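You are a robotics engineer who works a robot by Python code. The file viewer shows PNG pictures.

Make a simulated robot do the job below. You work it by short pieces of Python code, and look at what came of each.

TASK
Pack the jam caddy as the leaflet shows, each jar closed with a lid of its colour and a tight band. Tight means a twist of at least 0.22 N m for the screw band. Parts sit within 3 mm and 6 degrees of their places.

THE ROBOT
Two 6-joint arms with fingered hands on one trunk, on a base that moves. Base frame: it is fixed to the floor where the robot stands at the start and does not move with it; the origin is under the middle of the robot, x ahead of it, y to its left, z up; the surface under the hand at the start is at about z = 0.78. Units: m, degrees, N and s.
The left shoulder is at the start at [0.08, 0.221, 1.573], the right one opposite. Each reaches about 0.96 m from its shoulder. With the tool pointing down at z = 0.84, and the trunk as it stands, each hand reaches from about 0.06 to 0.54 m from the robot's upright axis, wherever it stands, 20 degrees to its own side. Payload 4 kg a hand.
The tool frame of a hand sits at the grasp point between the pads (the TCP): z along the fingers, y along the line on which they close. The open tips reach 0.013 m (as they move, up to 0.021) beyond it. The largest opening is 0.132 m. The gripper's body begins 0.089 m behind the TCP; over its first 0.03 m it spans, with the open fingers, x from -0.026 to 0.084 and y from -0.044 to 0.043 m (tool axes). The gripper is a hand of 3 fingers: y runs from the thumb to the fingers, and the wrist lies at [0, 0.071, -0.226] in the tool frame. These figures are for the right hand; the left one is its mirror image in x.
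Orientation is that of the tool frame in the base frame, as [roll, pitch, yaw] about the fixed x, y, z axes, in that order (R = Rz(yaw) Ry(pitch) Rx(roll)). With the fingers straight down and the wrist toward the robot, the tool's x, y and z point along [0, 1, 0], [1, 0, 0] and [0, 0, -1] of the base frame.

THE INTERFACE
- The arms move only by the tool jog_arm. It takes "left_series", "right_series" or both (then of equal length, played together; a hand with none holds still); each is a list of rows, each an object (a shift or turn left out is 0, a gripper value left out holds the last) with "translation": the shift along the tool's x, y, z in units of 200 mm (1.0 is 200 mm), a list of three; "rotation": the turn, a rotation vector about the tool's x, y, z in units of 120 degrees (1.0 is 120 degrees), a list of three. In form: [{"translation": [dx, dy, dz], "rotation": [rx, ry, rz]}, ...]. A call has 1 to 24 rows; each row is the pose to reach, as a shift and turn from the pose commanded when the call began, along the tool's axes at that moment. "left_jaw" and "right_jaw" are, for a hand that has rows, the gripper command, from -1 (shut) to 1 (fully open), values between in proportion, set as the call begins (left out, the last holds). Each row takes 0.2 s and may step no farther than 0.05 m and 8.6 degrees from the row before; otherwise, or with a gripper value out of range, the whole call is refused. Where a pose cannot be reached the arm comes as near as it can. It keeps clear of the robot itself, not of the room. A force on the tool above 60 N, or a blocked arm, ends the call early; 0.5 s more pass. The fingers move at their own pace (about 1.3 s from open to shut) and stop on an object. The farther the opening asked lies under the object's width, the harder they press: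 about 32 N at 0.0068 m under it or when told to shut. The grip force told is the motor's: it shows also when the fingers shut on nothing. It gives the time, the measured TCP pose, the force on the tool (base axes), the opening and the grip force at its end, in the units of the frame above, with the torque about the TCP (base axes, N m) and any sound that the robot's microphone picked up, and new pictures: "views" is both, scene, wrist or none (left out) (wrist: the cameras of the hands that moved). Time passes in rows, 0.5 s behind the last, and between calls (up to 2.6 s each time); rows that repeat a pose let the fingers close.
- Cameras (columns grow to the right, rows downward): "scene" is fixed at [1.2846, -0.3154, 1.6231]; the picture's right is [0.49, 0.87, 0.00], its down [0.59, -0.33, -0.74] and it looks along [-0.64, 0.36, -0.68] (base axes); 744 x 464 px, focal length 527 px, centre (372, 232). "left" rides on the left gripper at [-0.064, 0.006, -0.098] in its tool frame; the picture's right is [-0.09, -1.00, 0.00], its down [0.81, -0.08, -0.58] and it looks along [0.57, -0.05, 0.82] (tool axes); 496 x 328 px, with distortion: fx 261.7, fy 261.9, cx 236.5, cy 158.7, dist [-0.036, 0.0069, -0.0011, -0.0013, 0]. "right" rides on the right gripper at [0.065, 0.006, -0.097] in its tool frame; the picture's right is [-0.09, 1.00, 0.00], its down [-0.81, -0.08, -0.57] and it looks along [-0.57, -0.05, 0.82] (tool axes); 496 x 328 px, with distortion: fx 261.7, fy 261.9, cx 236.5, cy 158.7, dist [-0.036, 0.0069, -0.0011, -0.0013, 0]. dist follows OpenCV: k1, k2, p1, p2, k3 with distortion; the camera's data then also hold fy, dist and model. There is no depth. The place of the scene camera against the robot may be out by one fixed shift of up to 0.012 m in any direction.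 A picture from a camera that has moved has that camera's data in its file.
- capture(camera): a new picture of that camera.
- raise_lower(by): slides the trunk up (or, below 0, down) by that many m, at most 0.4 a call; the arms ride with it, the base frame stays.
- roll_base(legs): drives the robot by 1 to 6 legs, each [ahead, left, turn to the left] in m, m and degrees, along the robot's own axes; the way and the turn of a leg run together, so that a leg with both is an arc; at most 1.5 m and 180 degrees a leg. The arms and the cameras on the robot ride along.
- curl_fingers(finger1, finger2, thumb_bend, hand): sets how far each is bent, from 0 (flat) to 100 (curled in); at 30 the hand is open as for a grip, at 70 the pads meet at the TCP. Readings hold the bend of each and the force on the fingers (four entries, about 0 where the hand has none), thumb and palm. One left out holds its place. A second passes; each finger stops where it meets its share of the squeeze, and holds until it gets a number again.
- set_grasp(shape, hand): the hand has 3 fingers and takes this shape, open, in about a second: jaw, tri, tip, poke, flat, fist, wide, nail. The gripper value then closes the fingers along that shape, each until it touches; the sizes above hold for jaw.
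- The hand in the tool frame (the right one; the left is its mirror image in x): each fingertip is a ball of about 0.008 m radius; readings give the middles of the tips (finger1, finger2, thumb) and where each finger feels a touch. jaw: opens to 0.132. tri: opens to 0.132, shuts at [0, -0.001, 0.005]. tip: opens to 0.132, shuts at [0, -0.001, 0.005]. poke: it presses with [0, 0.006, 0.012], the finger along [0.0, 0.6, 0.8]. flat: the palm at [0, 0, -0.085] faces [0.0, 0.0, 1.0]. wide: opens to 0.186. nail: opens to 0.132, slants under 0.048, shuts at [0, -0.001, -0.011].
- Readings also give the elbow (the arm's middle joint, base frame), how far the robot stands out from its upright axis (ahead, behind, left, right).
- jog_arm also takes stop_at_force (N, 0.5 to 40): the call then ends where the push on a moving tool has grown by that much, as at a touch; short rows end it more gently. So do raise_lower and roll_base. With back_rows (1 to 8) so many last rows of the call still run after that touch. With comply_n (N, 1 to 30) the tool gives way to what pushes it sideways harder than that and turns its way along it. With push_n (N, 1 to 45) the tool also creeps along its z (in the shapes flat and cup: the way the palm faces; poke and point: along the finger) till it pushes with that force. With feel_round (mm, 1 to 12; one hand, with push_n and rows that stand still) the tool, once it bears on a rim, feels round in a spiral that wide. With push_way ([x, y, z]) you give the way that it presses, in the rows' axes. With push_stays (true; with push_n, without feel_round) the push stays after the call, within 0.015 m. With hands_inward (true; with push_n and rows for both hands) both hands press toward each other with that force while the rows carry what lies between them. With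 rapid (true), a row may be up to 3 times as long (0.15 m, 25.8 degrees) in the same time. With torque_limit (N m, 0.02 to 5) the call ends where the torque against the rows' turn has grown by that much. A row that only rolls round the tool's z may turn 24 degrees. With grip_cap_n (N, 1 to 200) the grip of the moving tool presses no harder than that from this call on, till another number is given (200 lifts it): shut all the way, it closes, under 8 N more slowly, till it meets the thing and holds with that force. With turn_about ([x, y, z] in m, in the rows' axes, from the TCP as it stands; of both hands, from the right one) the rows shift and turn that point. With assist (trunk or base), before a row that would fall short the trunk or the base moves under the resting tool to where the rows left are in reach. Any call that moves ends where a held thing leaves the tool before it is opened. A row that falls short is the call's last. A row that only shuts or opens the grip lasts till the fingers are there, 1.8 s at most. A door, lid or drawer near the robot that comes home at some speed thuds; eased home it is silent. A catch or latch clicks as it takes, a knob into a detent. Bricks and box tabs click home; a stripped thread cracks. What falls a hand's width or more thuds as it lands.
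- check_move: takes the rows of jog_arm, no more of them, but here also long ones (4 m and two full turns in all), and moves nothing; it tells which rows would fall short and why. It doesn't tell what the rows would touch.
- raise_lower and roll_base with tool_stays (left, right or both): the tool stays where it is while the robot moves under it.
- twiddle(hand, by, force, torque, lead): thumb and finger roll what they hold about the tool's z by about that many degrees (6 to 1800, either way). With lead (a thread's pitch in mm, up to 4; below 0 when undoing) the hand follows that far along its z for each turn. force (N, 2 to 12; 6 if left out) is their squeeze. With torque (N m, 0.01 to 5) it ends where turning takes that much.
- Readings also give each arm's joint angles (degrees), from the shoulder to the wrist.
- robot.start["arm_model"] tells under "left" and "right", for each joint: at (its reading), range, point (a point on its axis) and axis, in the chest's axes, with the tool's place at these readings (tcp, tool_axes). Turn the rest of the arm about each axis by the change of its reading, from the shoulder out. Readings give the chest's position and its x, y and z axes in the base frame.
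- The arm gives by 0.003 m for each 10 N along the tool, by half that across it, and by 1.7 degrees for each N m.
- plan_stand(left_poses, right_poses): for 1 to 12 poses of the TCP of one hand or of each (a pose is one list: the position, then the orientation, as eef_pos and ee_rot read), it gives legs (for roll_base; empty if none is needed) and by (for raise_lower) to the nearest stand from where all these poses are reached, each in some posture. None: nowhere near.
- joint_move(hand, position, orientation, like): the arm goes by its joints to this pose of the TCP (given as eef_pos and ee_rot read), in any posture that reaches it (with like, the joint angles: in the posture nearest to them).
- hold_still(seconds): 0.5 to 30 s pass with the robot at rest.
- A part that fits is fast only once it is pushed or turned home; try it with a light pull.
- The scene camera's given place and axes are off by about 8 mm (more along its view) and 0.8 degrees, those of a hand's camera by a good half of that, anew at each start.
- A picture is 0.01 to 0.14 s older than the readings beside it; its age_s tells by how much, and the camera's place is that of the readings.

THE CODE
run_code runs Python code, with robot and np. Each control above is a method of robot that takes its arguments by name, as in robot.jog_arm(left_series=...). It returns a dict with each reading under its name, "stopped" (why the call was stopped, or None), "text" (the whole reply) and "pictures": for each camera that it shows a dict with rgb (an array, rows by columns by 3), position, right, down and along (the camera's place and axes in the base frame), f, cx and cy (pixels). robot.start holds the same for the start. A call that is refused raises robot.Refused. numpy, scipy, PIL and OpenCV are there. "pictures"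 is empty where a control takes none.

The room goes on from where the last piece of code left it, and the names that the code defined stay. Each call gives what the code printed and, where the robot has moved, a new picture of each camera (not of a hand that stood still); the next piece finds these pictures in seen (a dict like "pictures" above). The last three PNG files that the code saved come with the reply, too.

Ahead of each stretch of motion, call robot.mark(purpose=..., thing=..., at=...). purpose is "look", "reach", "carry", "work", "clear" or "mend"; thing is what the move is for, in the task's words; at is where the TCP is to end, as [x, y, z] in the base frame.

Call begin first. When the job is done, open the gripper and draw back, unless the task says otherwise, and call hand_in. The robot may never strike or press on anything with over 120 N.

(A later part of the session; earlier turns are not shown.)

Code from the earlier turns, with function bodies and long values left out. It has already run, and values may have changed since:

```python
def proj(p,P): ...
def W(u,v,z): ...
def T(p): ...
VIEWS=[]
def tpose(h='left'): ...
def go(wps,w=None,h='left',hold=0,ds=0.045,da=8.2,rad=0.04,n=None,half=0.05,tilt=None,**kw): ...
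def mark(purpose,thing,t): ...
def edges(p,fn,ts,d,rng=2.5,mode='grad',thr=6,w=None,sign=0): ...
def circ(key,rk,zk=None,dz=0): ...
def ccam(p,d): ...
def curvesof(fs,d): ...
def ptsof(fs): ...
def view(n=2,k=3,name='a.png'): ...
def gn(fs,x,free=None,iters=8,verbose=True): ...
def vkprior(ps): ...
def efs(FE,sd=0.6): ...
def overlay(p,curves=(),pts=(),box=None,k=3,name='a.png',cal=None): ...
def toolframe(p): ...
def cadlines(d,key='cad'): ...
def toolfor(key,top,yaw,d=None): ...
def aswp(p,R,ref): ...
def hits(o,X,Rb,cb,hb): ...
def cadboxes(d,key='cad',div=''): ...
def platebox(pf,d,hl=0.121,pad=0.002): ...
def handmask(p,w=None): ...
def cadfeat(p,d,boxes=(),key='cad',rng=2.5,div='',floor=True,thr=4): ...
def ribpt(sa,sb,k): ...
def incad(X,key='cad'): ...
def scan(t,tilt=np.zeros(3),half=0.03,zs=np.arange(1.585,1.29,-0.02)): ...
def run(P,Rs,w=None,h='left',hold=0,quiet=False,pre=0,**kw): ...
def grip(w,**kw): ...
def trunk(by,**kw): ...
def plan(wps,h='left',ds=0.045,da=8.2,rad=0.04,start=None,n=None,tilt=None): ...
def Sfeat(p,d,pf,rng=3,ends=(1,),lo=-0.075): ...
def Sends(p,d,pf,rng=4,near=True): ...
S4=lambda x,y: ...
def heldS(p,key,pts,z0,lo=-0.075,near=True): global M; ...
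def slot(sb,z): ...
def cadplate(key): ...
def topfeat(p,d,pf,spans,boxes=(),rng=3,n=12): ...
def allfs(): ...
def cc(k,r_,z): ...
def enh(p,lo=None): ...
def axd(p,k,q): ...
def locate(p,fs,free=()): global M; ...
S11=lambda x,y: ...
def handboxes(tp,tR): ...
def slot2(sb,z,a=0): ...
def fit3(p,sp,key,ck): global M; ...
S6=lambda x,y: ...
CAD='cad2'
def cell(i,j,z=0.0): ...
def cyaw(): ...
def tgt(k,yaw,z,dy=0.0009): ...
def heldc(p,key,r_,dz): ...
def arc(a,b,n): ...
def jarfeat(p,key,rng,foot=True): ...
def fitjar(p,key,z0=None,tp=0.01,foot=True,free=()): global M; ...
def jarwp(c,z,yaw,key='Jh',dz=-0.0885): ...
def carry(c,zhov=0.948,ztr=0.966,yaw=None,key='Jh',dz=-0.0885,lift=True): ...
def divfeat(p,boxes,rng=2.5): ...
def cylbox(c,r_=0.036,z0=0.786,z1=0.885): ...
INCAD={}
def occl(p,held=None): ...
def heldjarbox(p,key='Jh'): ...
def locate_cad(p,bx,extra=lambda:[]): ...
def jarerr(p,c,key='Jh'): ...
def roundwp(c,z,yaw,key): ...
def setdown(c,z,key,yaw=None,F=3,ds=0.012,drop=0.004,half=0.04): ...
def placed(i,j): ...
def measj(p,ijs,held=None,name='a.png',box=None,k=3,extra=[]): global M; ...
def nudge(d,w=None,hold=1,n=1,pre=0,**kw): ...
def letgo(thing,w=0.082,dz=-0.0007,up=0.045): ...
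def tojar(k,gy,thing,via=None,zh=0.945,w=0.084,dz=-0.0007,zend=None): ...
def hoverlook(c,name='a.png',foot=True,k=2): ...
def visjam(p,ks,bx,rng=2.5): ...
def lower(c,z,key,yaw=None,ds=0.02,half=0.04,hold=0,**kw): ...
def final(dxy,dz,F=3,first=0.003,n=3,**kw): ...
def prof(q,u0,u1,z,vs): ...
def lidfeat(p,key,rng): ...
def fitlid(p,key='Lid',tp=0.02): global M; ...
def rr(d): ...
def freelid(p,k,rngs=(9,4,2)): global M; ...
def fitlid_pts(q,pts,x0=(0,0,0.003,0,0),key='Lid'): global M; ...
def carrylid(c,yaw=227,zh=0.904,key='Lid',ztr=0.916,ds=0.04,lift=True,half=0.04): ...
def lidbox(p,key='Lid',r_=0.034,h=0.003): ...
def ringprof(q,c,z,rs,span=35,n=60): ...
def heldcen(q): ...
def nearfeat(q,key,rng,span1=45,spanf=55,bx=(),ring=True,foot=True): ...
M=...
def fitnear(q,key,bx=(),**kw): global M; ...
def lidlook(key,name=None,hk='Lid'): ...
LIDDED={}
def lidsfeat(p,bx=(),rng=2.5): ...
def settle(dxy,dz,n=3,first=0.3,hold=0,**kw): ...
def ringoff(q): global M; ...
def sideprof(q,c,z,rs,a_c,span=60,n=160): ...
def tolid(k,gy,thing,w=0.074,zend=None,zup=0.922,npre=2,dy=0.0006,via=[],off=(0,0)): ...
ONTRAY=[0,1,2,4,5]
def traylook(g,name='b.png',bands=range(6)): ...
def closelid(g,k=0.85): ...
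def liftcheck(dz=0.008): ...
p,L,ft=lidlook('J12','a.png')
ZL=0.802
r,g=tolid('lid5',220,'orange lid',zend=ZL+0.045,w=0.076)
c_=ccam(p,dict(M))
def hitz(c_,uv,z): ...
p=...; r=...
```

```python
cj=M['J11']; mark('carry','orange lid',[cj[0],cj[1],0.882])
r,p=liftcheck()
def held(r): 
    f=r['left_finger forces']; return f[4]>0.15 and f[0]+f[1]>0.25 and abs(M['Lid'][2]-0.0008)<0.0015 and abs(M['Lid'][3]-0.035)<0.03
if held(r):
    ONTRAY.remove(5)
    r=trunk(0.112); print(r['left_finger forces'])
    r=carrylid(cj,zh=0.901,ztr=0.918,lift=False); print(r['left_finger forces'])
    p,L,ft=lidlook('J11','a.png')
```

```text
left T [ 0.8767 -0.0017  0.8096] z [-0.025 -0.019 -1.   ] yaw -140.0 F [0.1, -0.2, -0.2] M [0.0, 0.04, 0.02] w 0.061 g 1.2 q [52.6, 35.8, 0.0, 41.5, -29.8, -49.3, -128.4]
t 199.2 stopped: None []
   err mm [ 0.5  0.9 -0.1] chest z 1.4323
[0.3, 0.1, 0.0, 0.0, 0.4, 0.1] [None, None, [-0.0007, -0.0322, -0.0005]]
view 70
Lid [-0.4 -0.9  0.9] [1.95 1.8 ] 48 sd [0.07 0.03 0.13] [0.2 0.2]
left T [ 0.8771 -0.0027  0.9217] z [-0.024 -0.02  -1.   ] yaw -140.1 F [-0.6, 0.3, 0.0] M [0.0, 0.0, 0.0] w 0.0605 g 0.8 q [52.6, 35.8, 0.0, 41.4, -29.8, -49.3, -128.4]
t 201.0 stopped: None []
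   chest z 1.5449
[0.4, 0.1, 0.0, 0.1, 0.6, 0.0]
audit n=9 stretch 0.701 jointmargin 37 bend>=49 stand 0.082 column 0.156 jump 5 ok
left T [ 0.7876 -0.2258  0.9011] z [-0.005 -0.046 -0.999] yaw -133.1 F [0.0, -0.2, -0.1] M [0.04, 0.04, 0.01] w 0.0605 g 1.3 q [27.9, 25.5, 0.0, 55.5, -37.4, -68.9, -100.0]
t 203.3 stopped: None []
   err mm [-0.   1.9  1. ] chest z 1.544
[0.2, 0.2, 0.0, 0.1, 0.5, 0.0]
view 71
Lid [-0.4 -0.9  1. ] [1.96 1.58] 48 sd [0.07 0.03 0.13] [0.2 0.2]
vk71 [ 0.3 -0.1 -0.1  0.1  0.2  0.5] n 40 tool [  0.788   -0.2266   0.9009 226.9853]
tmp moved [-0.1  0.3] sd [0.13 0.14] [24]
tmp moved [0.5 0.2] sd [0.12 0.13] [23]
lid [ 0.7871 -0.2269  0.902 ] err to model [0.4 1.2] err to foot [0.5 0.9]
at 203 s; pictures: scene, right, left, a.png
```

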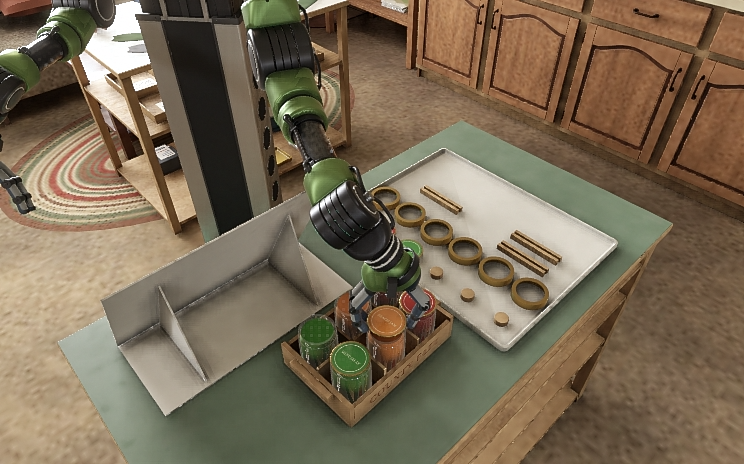

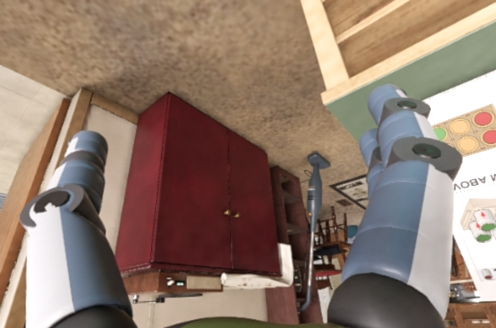

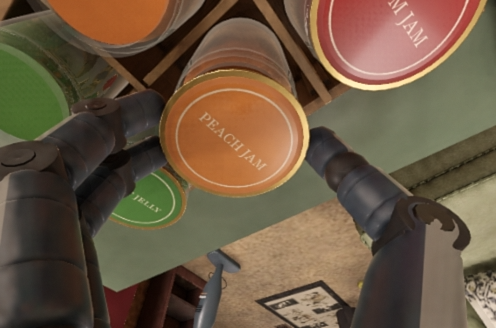

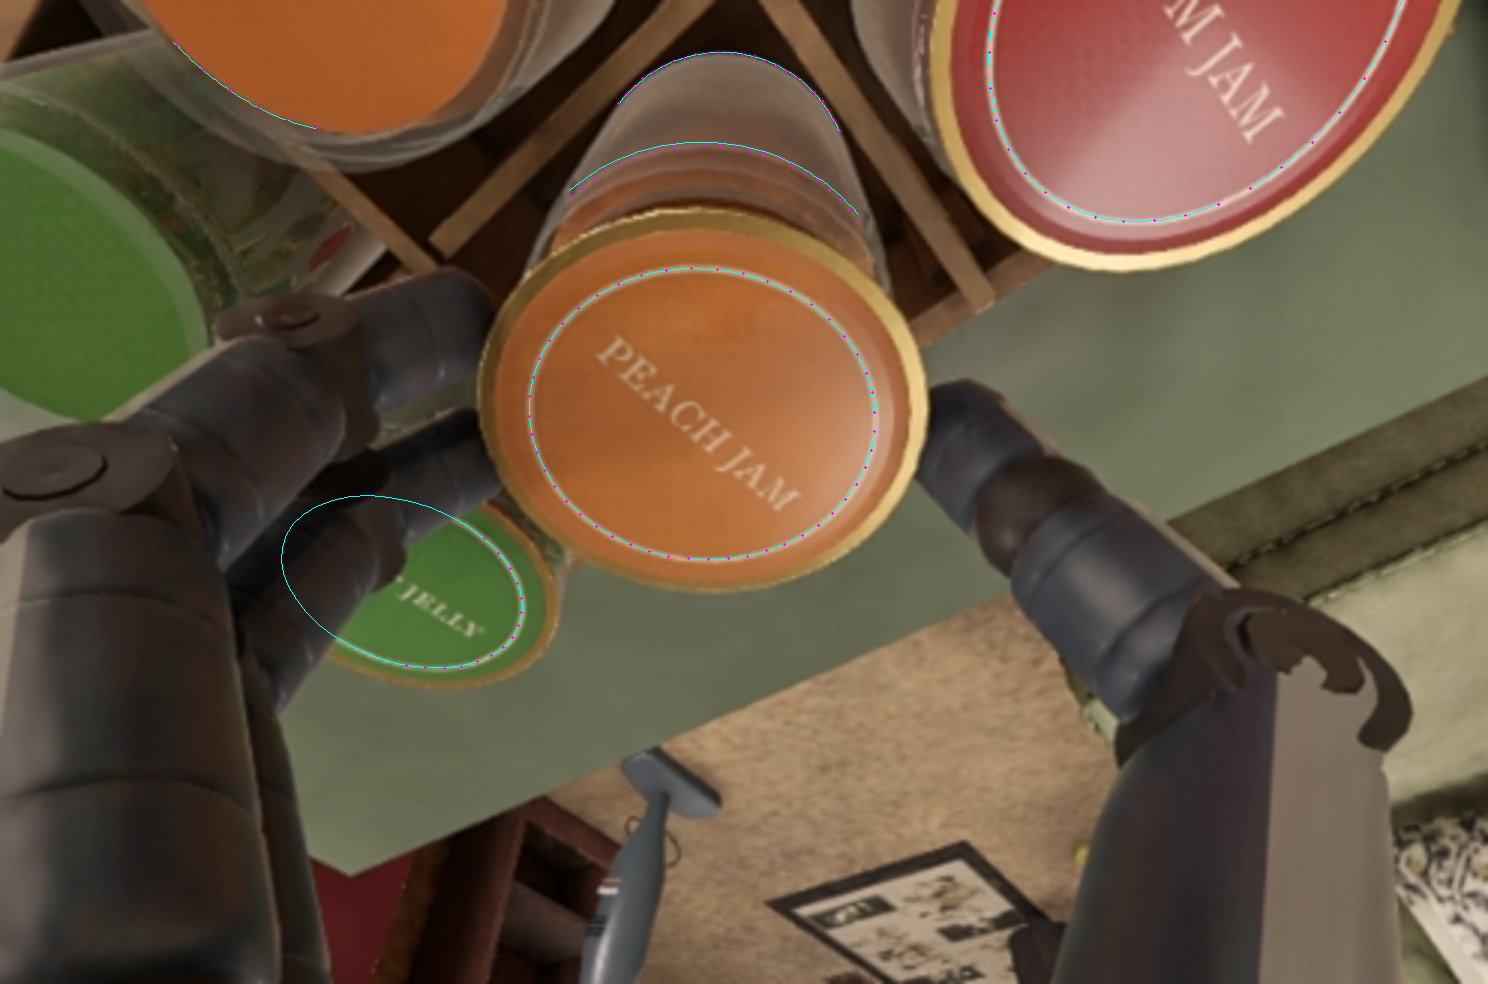

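```python
def lidlook(key,name=None,hk='Lid'):
    p=view(name=None); handmask(p); fl=fitlid(p,tp=0.1); ks=[k for k in INCAD.values() if k!=key and k not in LIDDED]
    bx=lidbox(p)+sum([cylbox(M[k],0.033,0.8815,0.884) for k in LIDDED],[])
    fs=locate_cad(p,occl(p,lidbox(p)),extra=lambda:visjam(p,ks,bx)+lidsfeat(p,bx=lidbox(p)))
    M['tmp']=M[key].copy(); f2=fitnear(p,'tmp',ring=False); ft=M['tmp']-[-0.0004,0.00025]; M['tmp']=M[key].copy(); f2+=fitnear(p,'tmp',foot=False); rg=M['tmp']-[0.0003,-0.0001]
    est=(ft+rg)/2 if np.linalg.norm(ft-rg)<0.001 else ft
    L=T(toolframe(p)(M,M[hk][:3]))[0]; e=L[:2]-est; print('lid',L.round(4),'ERR',(e*1000).round(1),'foot-ring',((ft-rg)*1000).round(1),'jar off cell',((est-cell(int(key[1]),int(key[2]))[:2])*1000).round(1))
    M[key]=(M[key]+est)/2
    if name: overlay(p,curvesof(fl+fs+f2,M),ptsof(fl+fs+f2),name=name)
    return p,L,e
e=np.array([0.00015,0.0011])
r=settle(-0.8*e,0.8893-L[2],n=2,first=0.5,hold=1); p,L,e=lidlook('J11')
```

```text
left T [ 0.7867 -0.228   0.8888] z [-0.005 -0.046 -0.999] yaw -133.1 F [0.2, 0.7, 1.3] M [0.05, -0.04, 0.0] w 0.0606 g 0.9 q [27.7, 26.4, 0.0, 51.9, -38.1, -66.8, -98.1]
t 204.2 stopped: None []
   err mm [-1.2 -0.5  0.6] chest z 1.5436
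view 72
Lid [-0.4 -0.7  1.1] [1.94 1.63] 48 sd [0.07 0.03 0.13] [0.2 0.2]
vk72 [0.3 0.5 0.3 0.1 0.  0.6] n 42 tool [  0.7877  -0.2278   0.8888 226.9344]
tmp moved [0.  0.1] sd [0.13 0.13] [24]
tmp moved [0.5 0.3] sd [0.11 0.14] [21]
lid [ 0.787  -0.2279  0.8899] ERR [-0.1  0. ] foot-ring [ 0.2 -0.5] jar off cell [0.2 0.1]
at 204 s; pictures: scene, left
```

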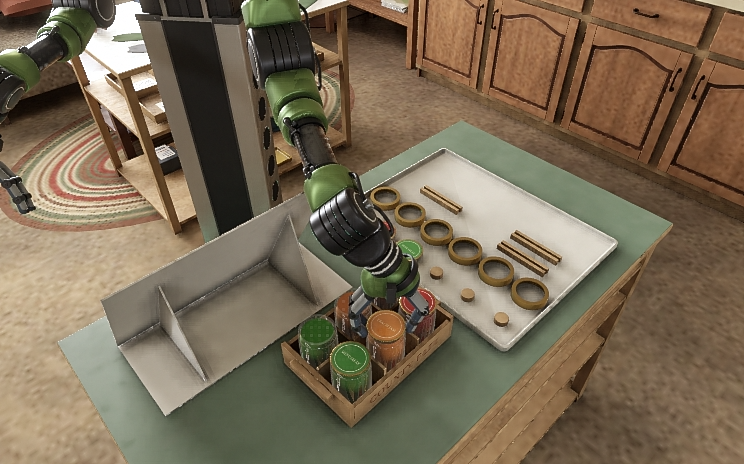

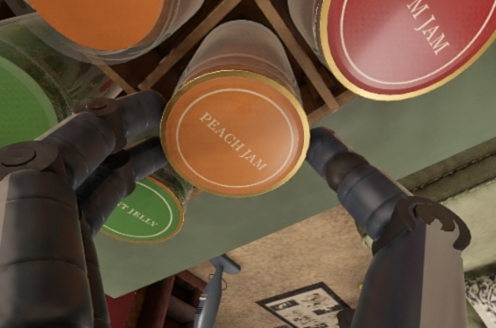

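```python
r=settle([0,0],0.8828-L[2],n=2,first=0.5,hold=1); print(r['left_finger forces'],r.get('left_touch')); p,L,e=lidlook('J11')
```

```text
left T [ 0.7874 -0.228   0.8809] z [-0.005 -0.046 -0.999] yaw -133.1 F [0.2, 1.2, 2.2] M [0.03, 0.0, 0.01] w 0.061 g 1.4 q [27.7, 27.0, 0.0, 49.4, -38.6, -65.4, -96.8]
t 205.1 stopped: None []
   err mm [-0.3 -0.3 -0.8] chest z 1.5436
[0.1, 0.4, 0.0, 0.0, 1.9, 0.0] [None, [0.0092, 0.0316, 0.0044], [-0.0002, -0.0324, 0.0043]]
view 73
Lid [-0.1 -0.3  2.5] [2.08 1.58] 48 sd [0.07 0.03 0.13] [0.2 0.2]
vk73 [ 0.   0.1 -0.1 -0.4  0.2  1.2] n 40 tool [  0.7874  -0.2283   0.8805 226.9405]
tmp moved [-0.3  0.1] sd [0.12 0.13] [24]
tmp moved [ 0.1 -0. ] sd [0.1  0.12] [23]
lid [ 0.7872 -0.2283  0.8829] ERR [ 0.3 -0.2] foot-ring [ 0.3 -0.2] jar off cell [ 0. -0.]
at 205 s; pictures: scene, left
```

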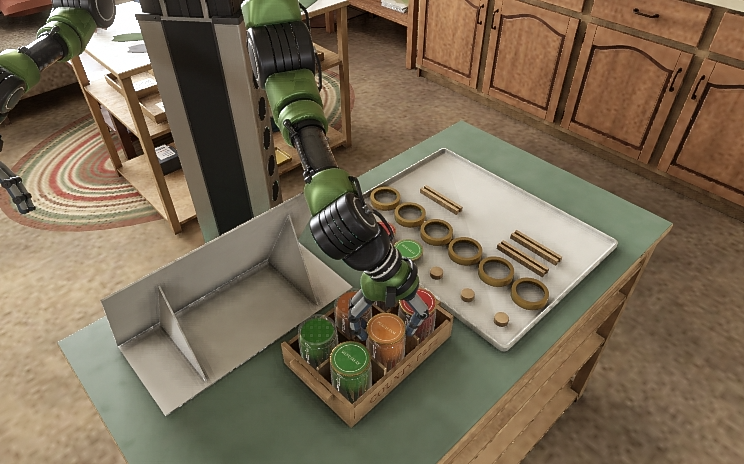

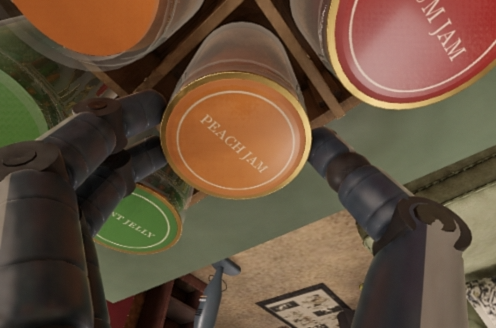

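```python
M['zlj']=np.array([0.883]); M['Lj11']=L[:2].copy(); LIDDED['J11']='Lj11'; ZL=0.8025
r,g=tolid('lid2',220,'green lid',w=0.077,off=(0,0.0005)); p=traylook(g)
```

```text
audit n=12 stretch 0.682 jointmargin 37 bend>=45 stand 0.044 column 0.109 jump 11 ok
left T [0.6249 0.0003 0.802 ] z [-0.02  -0.025 -0.999] yaw -140.2 F [-0.3, -1.1, -1.0] M [-0.02, 0.0, 0.01] w 0.0774 g 0.1 q [55.0, -4.6, 0.0, 77.4, -30.4, -43.9, -128.1]
t 209.9 stopped: None []
   err mm [ 0.5  1.1 -1. ] chest z 1.5442
view 74
rms 0.52 n 83 it 3
vk74 [-0.2 -0.4  0.7 -0.1  0.2  0.3] tool [  0.6242   0.       0.8018 219.8298]
rms 0.52 n 83 it 0
vk74 [-0.2 -0.4  0.7 -0.1  0.2  0.3] tool [  0.6242   0.       0.8018 219.8298]
to go mm [ 0.2 -1.3  0.7] tips z [0.798  0.7986 0.7968]
at 210 s; pictures: scene, left, b.png
```

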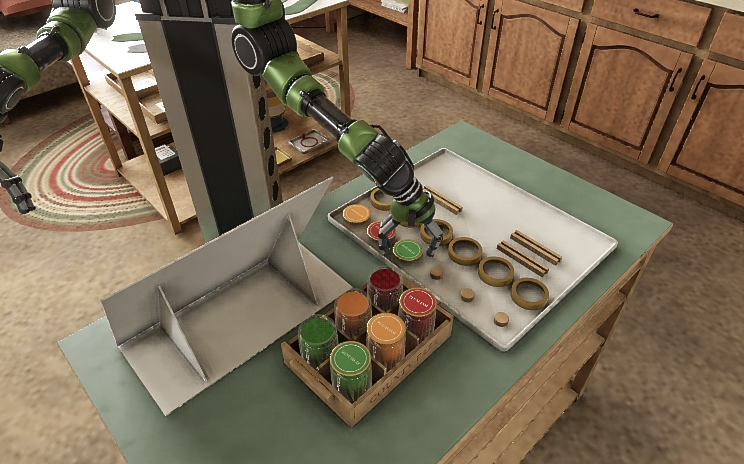

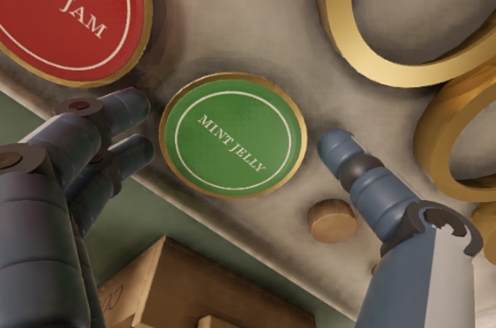

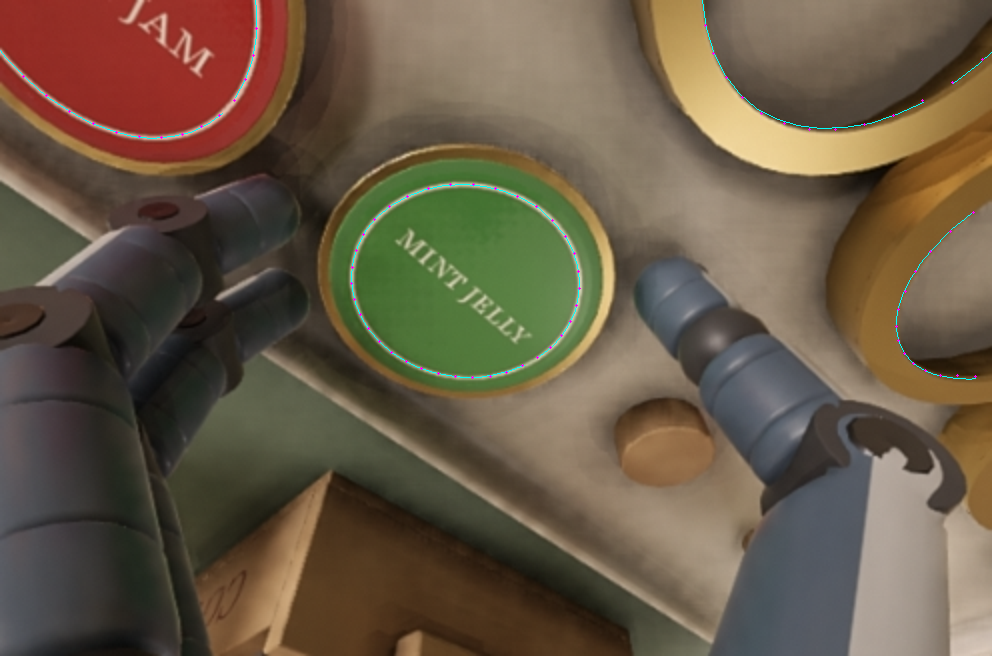

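```python
def carrylid(c,yaw=222,zh=0.901,key='Lid',ztr=0.917,ds=0.04,lift=True,half=0.04,via=[]):
    t=tpose(); wp,tl=roundwp(c,zh,yaw,key); d=np.array((via[0] if via else wp)[:2])-t[:2]; d/=np.linalg.norm(d); d2=np.array(wp[:2])-(via[-1][:2] if via else t[:2]); d2/=np.linalg.norm(d2)
    wps=([[t[0],t[1],0.86,t[3]],[t[0]+0.02*d[0],t[1]+0.02*d[1],ztr+0.004,t[3]]] if lift else [])+via+[[wp[0]-0.012*d2[0],wp[1]-0.012*d2[1],ztr,yaw],wp]
    return go(wps,tilt=tl,hold=1,rad=0.03,ds=ds,half=half)
def held(r): 
    f=r['left_finger forces']; return f[4]>0.15 and f[0]+f[1]>0.25 and abs(M['Lid'][2]-0.0004)<0.002 and abs(M['Lid'][3]-0.035)<0.03
r,p=closelid(g,0.75); cj=M['J02']
if held(r):
    mark('carry','green lid',[cj[0],cj[1],0.882]); ONTRAY.remove(2)
    r=carrylid(cj,via=[[0.70,-0.11,0.921,221]]); print(r['left_finger forces']); p,L,e=lidlook('J02','a.png')
```

```text
left T [ 0.6237 -0.001   0.8018] z [-0.018 -0.024 -1.   ] yaw -140.2 F [-0.4, 1.3, 0.3] M [0.06, -0.01, -0.02] w 0.0646 g 0.6 q [54.8, -4.6, 0.0, 77.3, -30.6, -43.9, -127.7]
t 211.0 stopped: None []
   err mm [-0.6 -0.  -0.5] chest z 1.5443
[0.0, 0.0, 0.0, 0.0, 1.0, 0.1] [None, None, [-0.0035, -0.0458, 0.0134]]
view 75
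Lid [ 0.4 -1.   0.7] [1.56 0.38] 48 sd [0.07 0.03 0.13] [0.21 0.21]
at 211 s; pictures: scene, left
```

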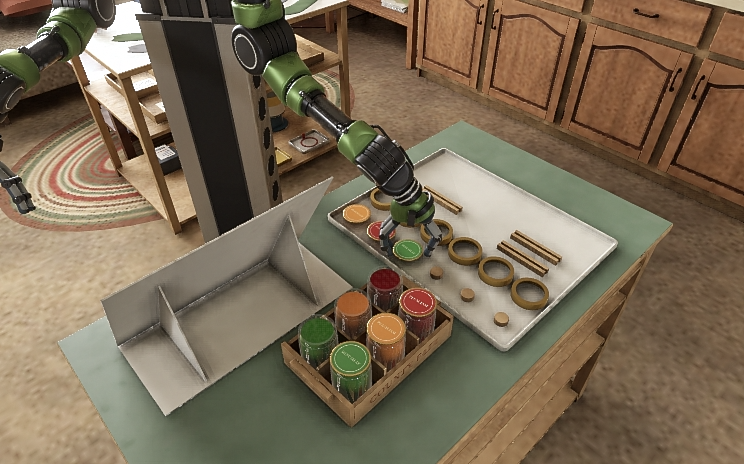

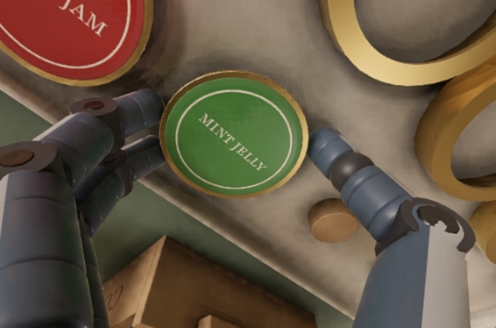

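```python
r=nudge([0,0,0.0015],hold=2); print(r['left_finger forces'],r.get('left_touch'))
p=view(name=None); handmask(p); fl=fitlid(p,tp=0.1)
if held(r):
    mark('carry','green lid',[cj[0],cj[1],0.882]); ONTRAY.remove(2)
    r=carrylid(cj,via=[[0.70,-0.11,0.921,221]]); print(r['left_finger forces']); p,L,e=lidlook('J02','a.png')
```

```text
left T [ 0.6248 -0.0007  0.8032] z [-0.02  -0.025 -0.999] yaw -140.2 F [0.0, 0.1, 0.5] M [0.04, -0.01, 0.02] w 0.0614 g 1.3 q [54.8, -4.5, 0.0, 77.5, -30.4, -44.2, -128.0]
t 212.1 stopped: None []
   err mm [ 1.1  0.2 -0.1] chest z 1.5442
[0.3, 0.1, 0.0, 0.0, 0.3, 0.0] [None, None, [-0.0012, -0.0312, 0.0004]]
view 76
Lid [ 0.2 -0.8  0.4] [1.49 1.83] 48 sd [0.07 0.03 0.13] [0.2 0.2]
audit n=13 stretch 0.649 jointmargin 37 bend>=46 stand 0.045 column 0.109 jump 8 ok
left T [ 0.71   -0.3131  0.9   ] z [ 0.002 -0.036 -0.999] yaw -137.4 F [0.1, 0.2, -0.2] M [-0.01, 0.02, -0.01] w 0.0613 g 0.7 q [14.9, 19.3, 0.0, 64.6, -38.6, -76.3, -94.7]
t 215.2 stopped: None []
   err mm [ 2.8  0.6 -0.6] chest z 1.5447
[0.3, 0.2, 0.0, 0.0, 0.4, 0.0]
view 77
Lid [ 0.2 -0.7  0.5] [1.6  1.71] 48 sd [0.07 0.03 0.13] [0.2 0.2]
vk77 [ 0.1 -0.9  0.5  0.2  0.5 -1. ] n 64 tool [  0.7098  -0.3142   0.9    222.4771]
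tmp moved [ 0.8 -0.7] sd [0.14 0.16] [21]
tmp moved [1.8 0.2] sd [0.25 0.69] [7]
lid [ 0.7095 -0.3148  0.9004] ERR [1.6 0.5] foot-ring [-0.4 -1.3] jar off cell [ 0.7 -1.4]
at 215 s; pictures: scene, left, a.png
```

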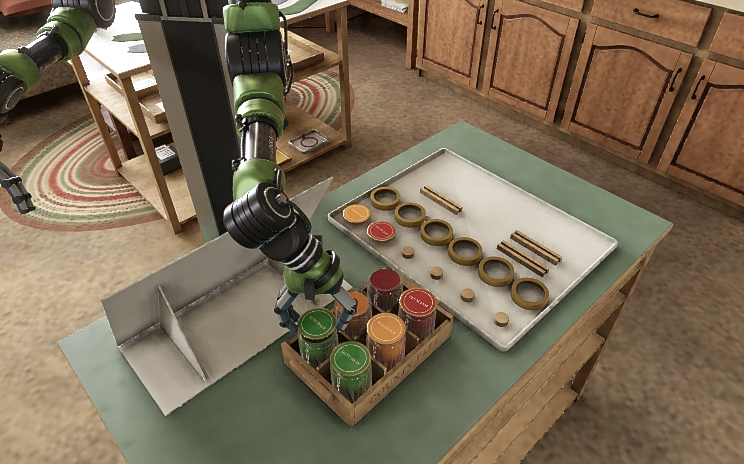

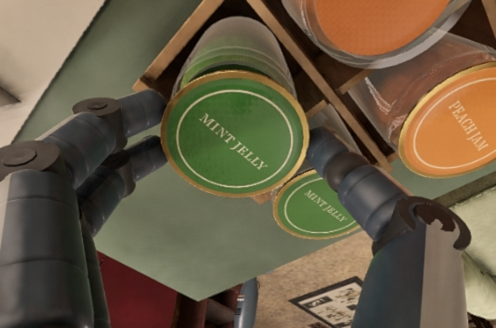

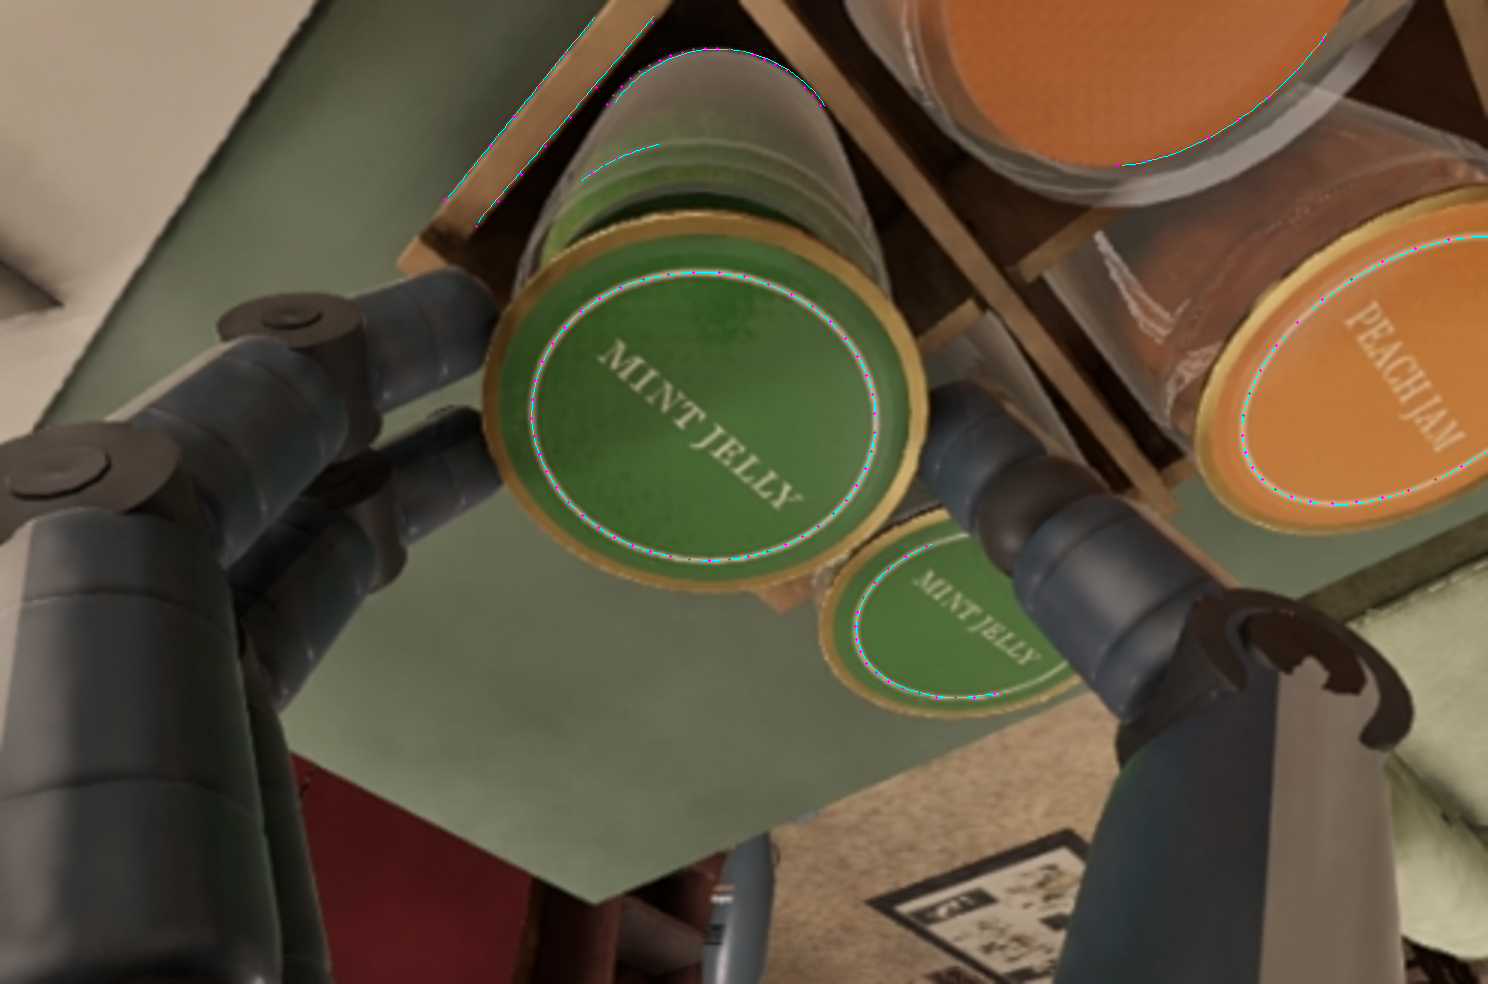

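```python
def alljam(q,ks,bx,rng=2.5,span=100):
    out=[]; o=ccam(q,dict(M))['position']
    for k in ks:
        fn=circ(k,'rj','zj'); a=M[k][:2]-T(q['position'])[:2]; ts=np.arctan2(a[1],a[0])+np.radians(np.linspace(-span,span,30)); ok=np.ones(len(ts),bool)
        for B_ in bx: ok&=~hits(o,fn(M,ts),*B_)
        if ok.sum()>4:
            e=edges(q,fn,ts[ok],M,rng,'grad',8)
            if len(e[0])>4: out.append((fn,e))
    return out
def boxat(q,r_,dz0,dz1): c_=T(q['tp']); return cylbox(c_,r_,c_[2]+dz0,c_[2]+dz1)
spec={31:['J02','J12'],32:['J02','J12'],35:['J02','J12'],36:['J01','J12'],37:['J01','J12'],40:['J02','J01'],41:['J01','J12'],44:['J01','J00'],57:['J00','J11'],58:['J00','J11'],59:['J00','J11'],65:['J02','J11'],66:['J02','J11'],71:['J01','J02'],72:['J01','J02'],77:['J01']}
for rng in (3.5,2):
    FE=[]
    for vi,ks in spec.items():
        q=VIEWS[vi]; bx=boxat(q,0.036,-0.09,0.008) if vi<47 else boxat(q,0.035,-0.002,0.002)
        fs=alljam(q,ks,bx,rng)+cadfeat(q,M,occl(q,bx),key=CAD,div='L12',rng=2.5,floor=False); FE.append((q,fs))
    M,sd=gn(vkprior([q for q,f in FE])+efs(FE,0.7),M,free=[q['vk'] for q,f in FE]+['J02','J01','J00','J11','J12'])
for k in ('J00','J01','J02','J11','J12'): print(k,((M[k]-cell(int(k[1]),int(k[2]))[:2])*1000).round(1),(sd[k]*1000).round(2))
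p,L,e=lidlook('J02','a.png')
```

```text
rms 0.62 n 812 it 4
rms 0.53 n 802 it 2
J00 [0.5 0.2] [0.2  0.13]
J01 [-0.5  0.7] [0.12 0.15]
J02 [ 0.1 -0.7] [0.17 0.23]
J11 [-0.4  0.7] [0.18 0.2 ]
J12 [-0.7 -0.3] [0.2  0.25]
view 78
Lid [ 0.2 -0.7  0.5] [1.63 1.75] 48 sd [0.07 0.03 0.13] [0.2 0.2]
vk78 [ 0.1 -0.4  0.5  0.3  0.2 -0.5] n 64 tool [  0.7098  -0.3142   0.9    222.4613]
tmp moved [ 0.1 -0.3] sd [0.14 0.13] [24]
tmp moved [ 0.8 -0.4] sd [0.12 0.12] [23]
lid [ 0.7094 -0.3148  0.9005] ERR [1.7 0.3] foot-ring [ 0.1 -0.2] jar off cell [ 0.6 -1.2]
at 215 s; pictures: a.png
```

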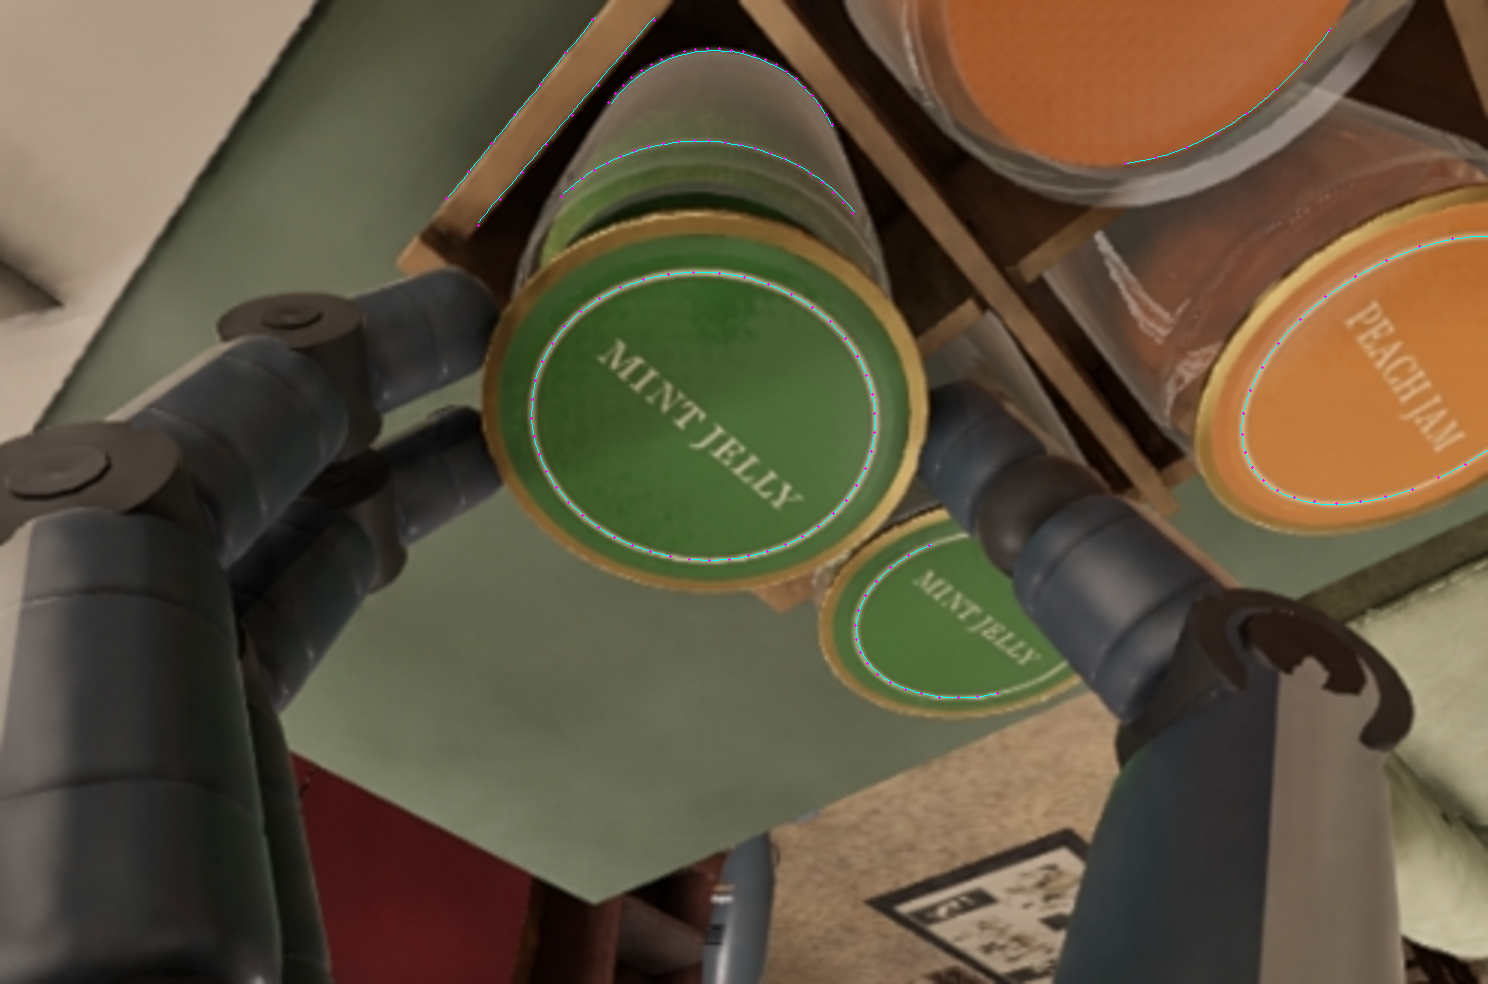

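```python
def laylid(key,L,e):
    r=settle(-0.8*e,0.8893-L[2],n=2,first=0.5,hold=1); p,L,e=lidlook(key)
    if np.hypot(*e)<0.0015:
        r=settle(-0.8*e*(np.hypot(*e)>0.0004),0.8832-L[2],n=2,first=0.4,hold=1); print(r['left_finger forces'],r.get('left_touch')); p,L,e=lidlook(key)
    return p,L,e
p,L,e=laylid('J02',L,e)
```

```text
left T [ 0.707  -0.3141  0.8888] z [ 0.002 -0.036 -0.999] yaw -137.4 F [-0.5, 0.3, 0.6] M [0.04, 0.01, 0.02] w 0.061 g 1.3 q [14.8, 19.5, 0.0, 62.5, -38.9, -74.8, -93.4]
t 215.9 stopped: None []
   err mm [-1.4  0.3 -0. ] chest z 1.5447
view 79
Lid [ 0.3 -0.7  0.5] [1.63 1.71] 48 sd [0.07 0.03 0.13] [0.2 0.2]
vk79 [ 0.5 -0.3  0.5  0.3  0.3 -0.6] n 60 tool [  0.7081  -0.3146   0.8895 222.4472]
tmp moved [-0.1 -0.2] sd [0.13 0.13] [24]
tmp moved [ 0.5 -0.5] sd [0.14 0.14] [9]
lid [ 0.7077 -0.3152  0.8899] ERR [-0.   0.1] foot-ring [0.1 0. ] jar off cell [ 0.6 -1.4]
left T [ 0.7065 -0.3148  0.8837] z [ 0.002 -0.036 -0.999] yaw -137.4 F [0.3, 0.6, 0.7] M [0.02, -0.01, 0.0] w 0.0613 g 0.3 q [14.8, 19.9, 0.0, 60.6, -39.2, -73.8, -92.5]
t 216.7 stopped: None []
   err mm [-1.6 -0.2  1. ] chest z 1.5447
[0.1, 0.5, 0.1, 0.0, 1.0, 0.0] [None, [0.008, 0.0316, 0.004], [0.0002, -0.0315, 0.0049]]
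view 80
Lid [ 0.3 -0.5  0.6] [1.36 1.65] 48 sd [0.07 0.03 0.13] [0.2 0.2]
vk80 [ 0.6 -0.3  0.2  0.3  0.1 -0.4] n 57 tool [  0.7079  -0.3147   0.8826 222.4653]
tmp moved [-0.4 -0.1] sd [0.13 0.13] [24]
tmp moved [ 0.5 -0.3] sd [0.18 0.14] [6]
lid [ 0.7078 -0.3153  0.8832] ERR [-0.   0.1] foot-ring [-0.2 -0.1] jar off cell [ 0.6 -1.5]
at 217 s; pictures: scene, left
```

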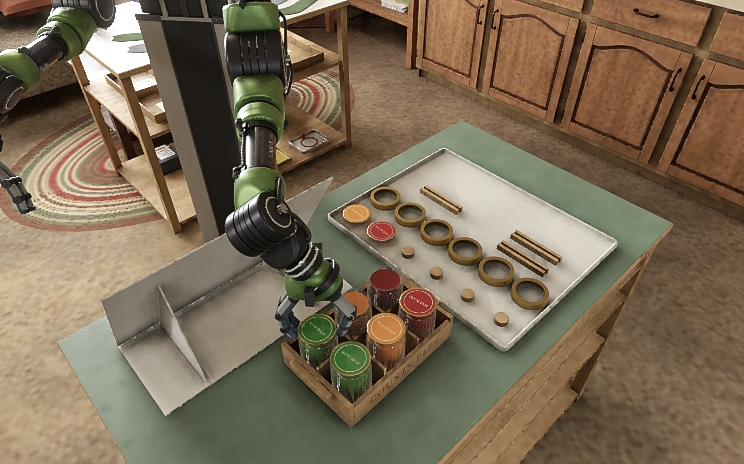

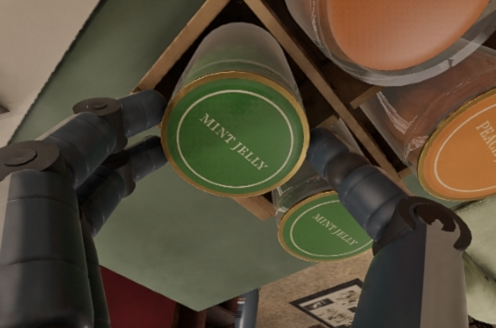

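```python
M['Lj02']=L[:2].copy(); LIDDED['J02']='Lj02'; ZL=0.8028; LT=[np.radians(-1.4),0,0]
r,g=tolid('lid1',220,'red lid',w=0.077,off=(0,0.0003),via=[[0.68,-0.12,0.93,221]]); p=traylook(g)
```

```text
audit n=15 stretch 0.657 jointmargin 36 bend>=43 stand 0.046 column 0.038 jump 8 ok
left T [0.5389 0.0008 0.8024] z [-0.017 -0.021 -1.   ] yaw -140.1 F [0.8, 0.2, 0.7] M [0.04, 0.01, -0.01] w 0.0771 g 0.1 q [56.5, -17.0, 0.0, 88.6, -30.4, -42.2, -128.9]
t 221.5 stopped: None []
   err mm [-1.6  1.8 -0.9] chest z 1.5442
view 81
rms 0.79 n 83 it 3
vk81 [ 0.2 -0.6  1.  -0.5  0.5 -0.5] tool [  0.5394  -0.0001   0.803  219.8627]
rms 0.76 n 67 it 3
vk81 [ 0.2 -0.6  0.9 -1.1  0.6  0.1] tool [  0.5394  -0.0001   0.8029 219.8933]
to go mm [ 1.  -1.2 -0.1] tips z [0.7997 0.7994 0.7979]
at 221 s; pictures: scene, left, b.png
```

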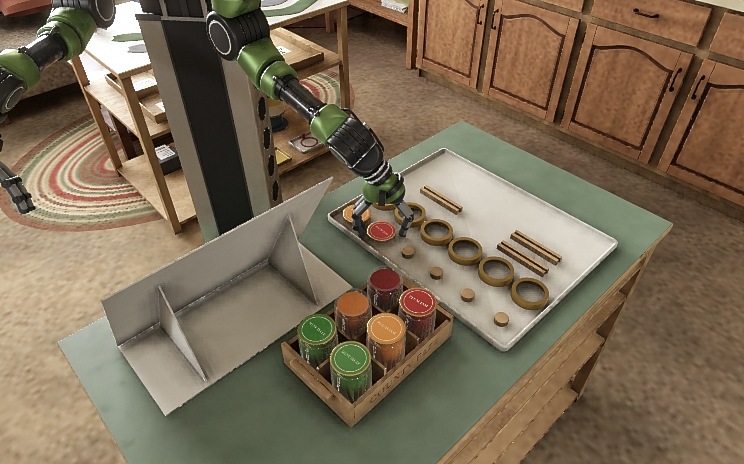

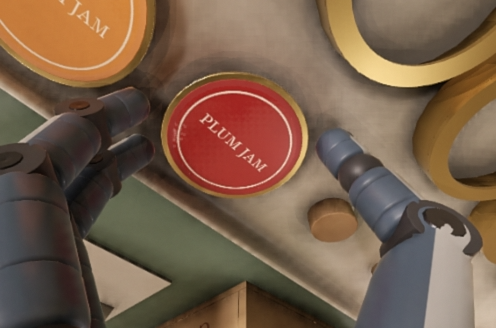

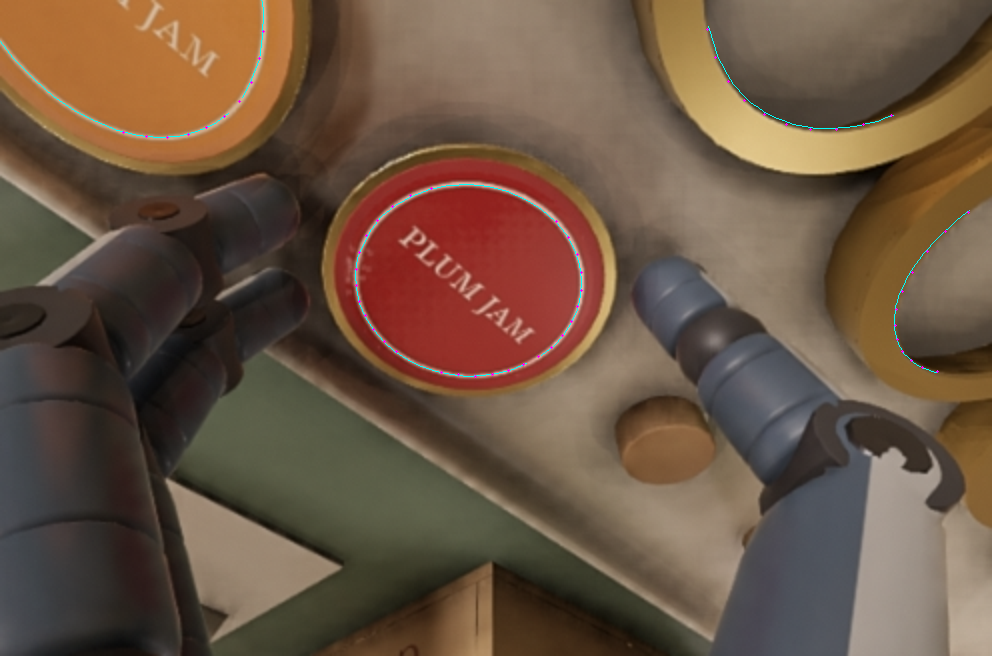

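```python
def held(r): 
    f=r['left_finger forces']; return f[4]>0.15 and f[0]+f[1]>0.25 and abs(M['Lid'][2])<0.002 and abs(M['Lid'][3]-0.03)<0.03
r,p=closelid(g,0.75); cj=M['J00']+[0.0004,-0.0004]
if held(r):
    mark('carry','red lid',[cj[0],cj[1],0.883]); ONTRAY.remove(1)
    r=trunk(0.035); print(r['left_finger forces'])
    r=carrylid(cj); print(r['left_finger forces']); p,L,e=lidlook('J00','a.png')
```

```text
left T [ 0.5397 -0.0005  0.8038] z [-0.017 -0.021 -1.   ] yaw -140.1 F [-0.2, 0.7, 0.8] M [0.0, -0.01, 0.02] w 0.0616 g 1.7 q [56.2, -16.8, 0.0, 88.4, -30.6, -42.3, -128.5]
t 222.8 stopped: None []
   err mm [-0.5  0.6  1. ] chest z 1.5441
[0.4, 0.0, 0.0, 0.0, 0.2, 0.0] [None, None, [-0.001, -0.0316, 0.0004]]
view 82
Lid [-0.2 -1.1  0. ] [1.62 1.12] 48 sd [0.07 0.03 0.13] [0.21 0.21]
left T [ 0.5394 -0.0011  0.8379] z [-0.017 -0.021 -1.   ] yaw -140.1 F [1.2, 0.0, 0.7] M [0.02, 0.0, 0.0] w 0.0614 g 1.6 q [56.1, -17.1, 0.0, 89.0, -30.5, -42.6, -128.6]
t 224.1 stopped: None []
   chest z 1.5776
[0.2, 0.1, 0.0, 0.0, 0.4, 0.1]
audit n=10 stretch 0.618 jointmargin 40 bend>=44 stand 0.038 column 0.045 jump 6 ok
left T [ 0.7036 -0.1495  0.8991] z [-0.007 -0.032 -0.999] yaw -138.0 F [0.1, 0.3, 0.2] M [-0.01, 0.01, 0.02] w 0.0611 g 1.2 q [33.2, 7.4, 0.0, 75.0, -35.6, -64.3, -110.0]
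t 226.8 stopped: None []
   err mm [ 0.7 -1.4 -1.9] chest z 1.5759
[0.5, 0.1, 0.0, 0.0, 0.4, 0.0]
view 83
Lid [-0.3 -1.   0.1] [1.69 1.32] 48 sd [0.07 0.03 0.14] [0.21 0.21]
vk83 [ 0.4  0.  -0.  -0.2  0.1  0.8] n 152 tool [  0.7044  -0.1502   0.8986 221.9873]
tmp moved [-0.2 -0. ] sd [0.14 0.13] [24]
tmp moved [ 0.3 -0.3] sd [0.11 0.11] [24]
lid [ 0.7034 -0.1507  0.8987] ERR [ 1.8 -2.2] foot-ring [ 0.2 -0.1] jar off cell [ 0.7 -0.1]
at 227 s; pictures: scene, right, left, a.png
```

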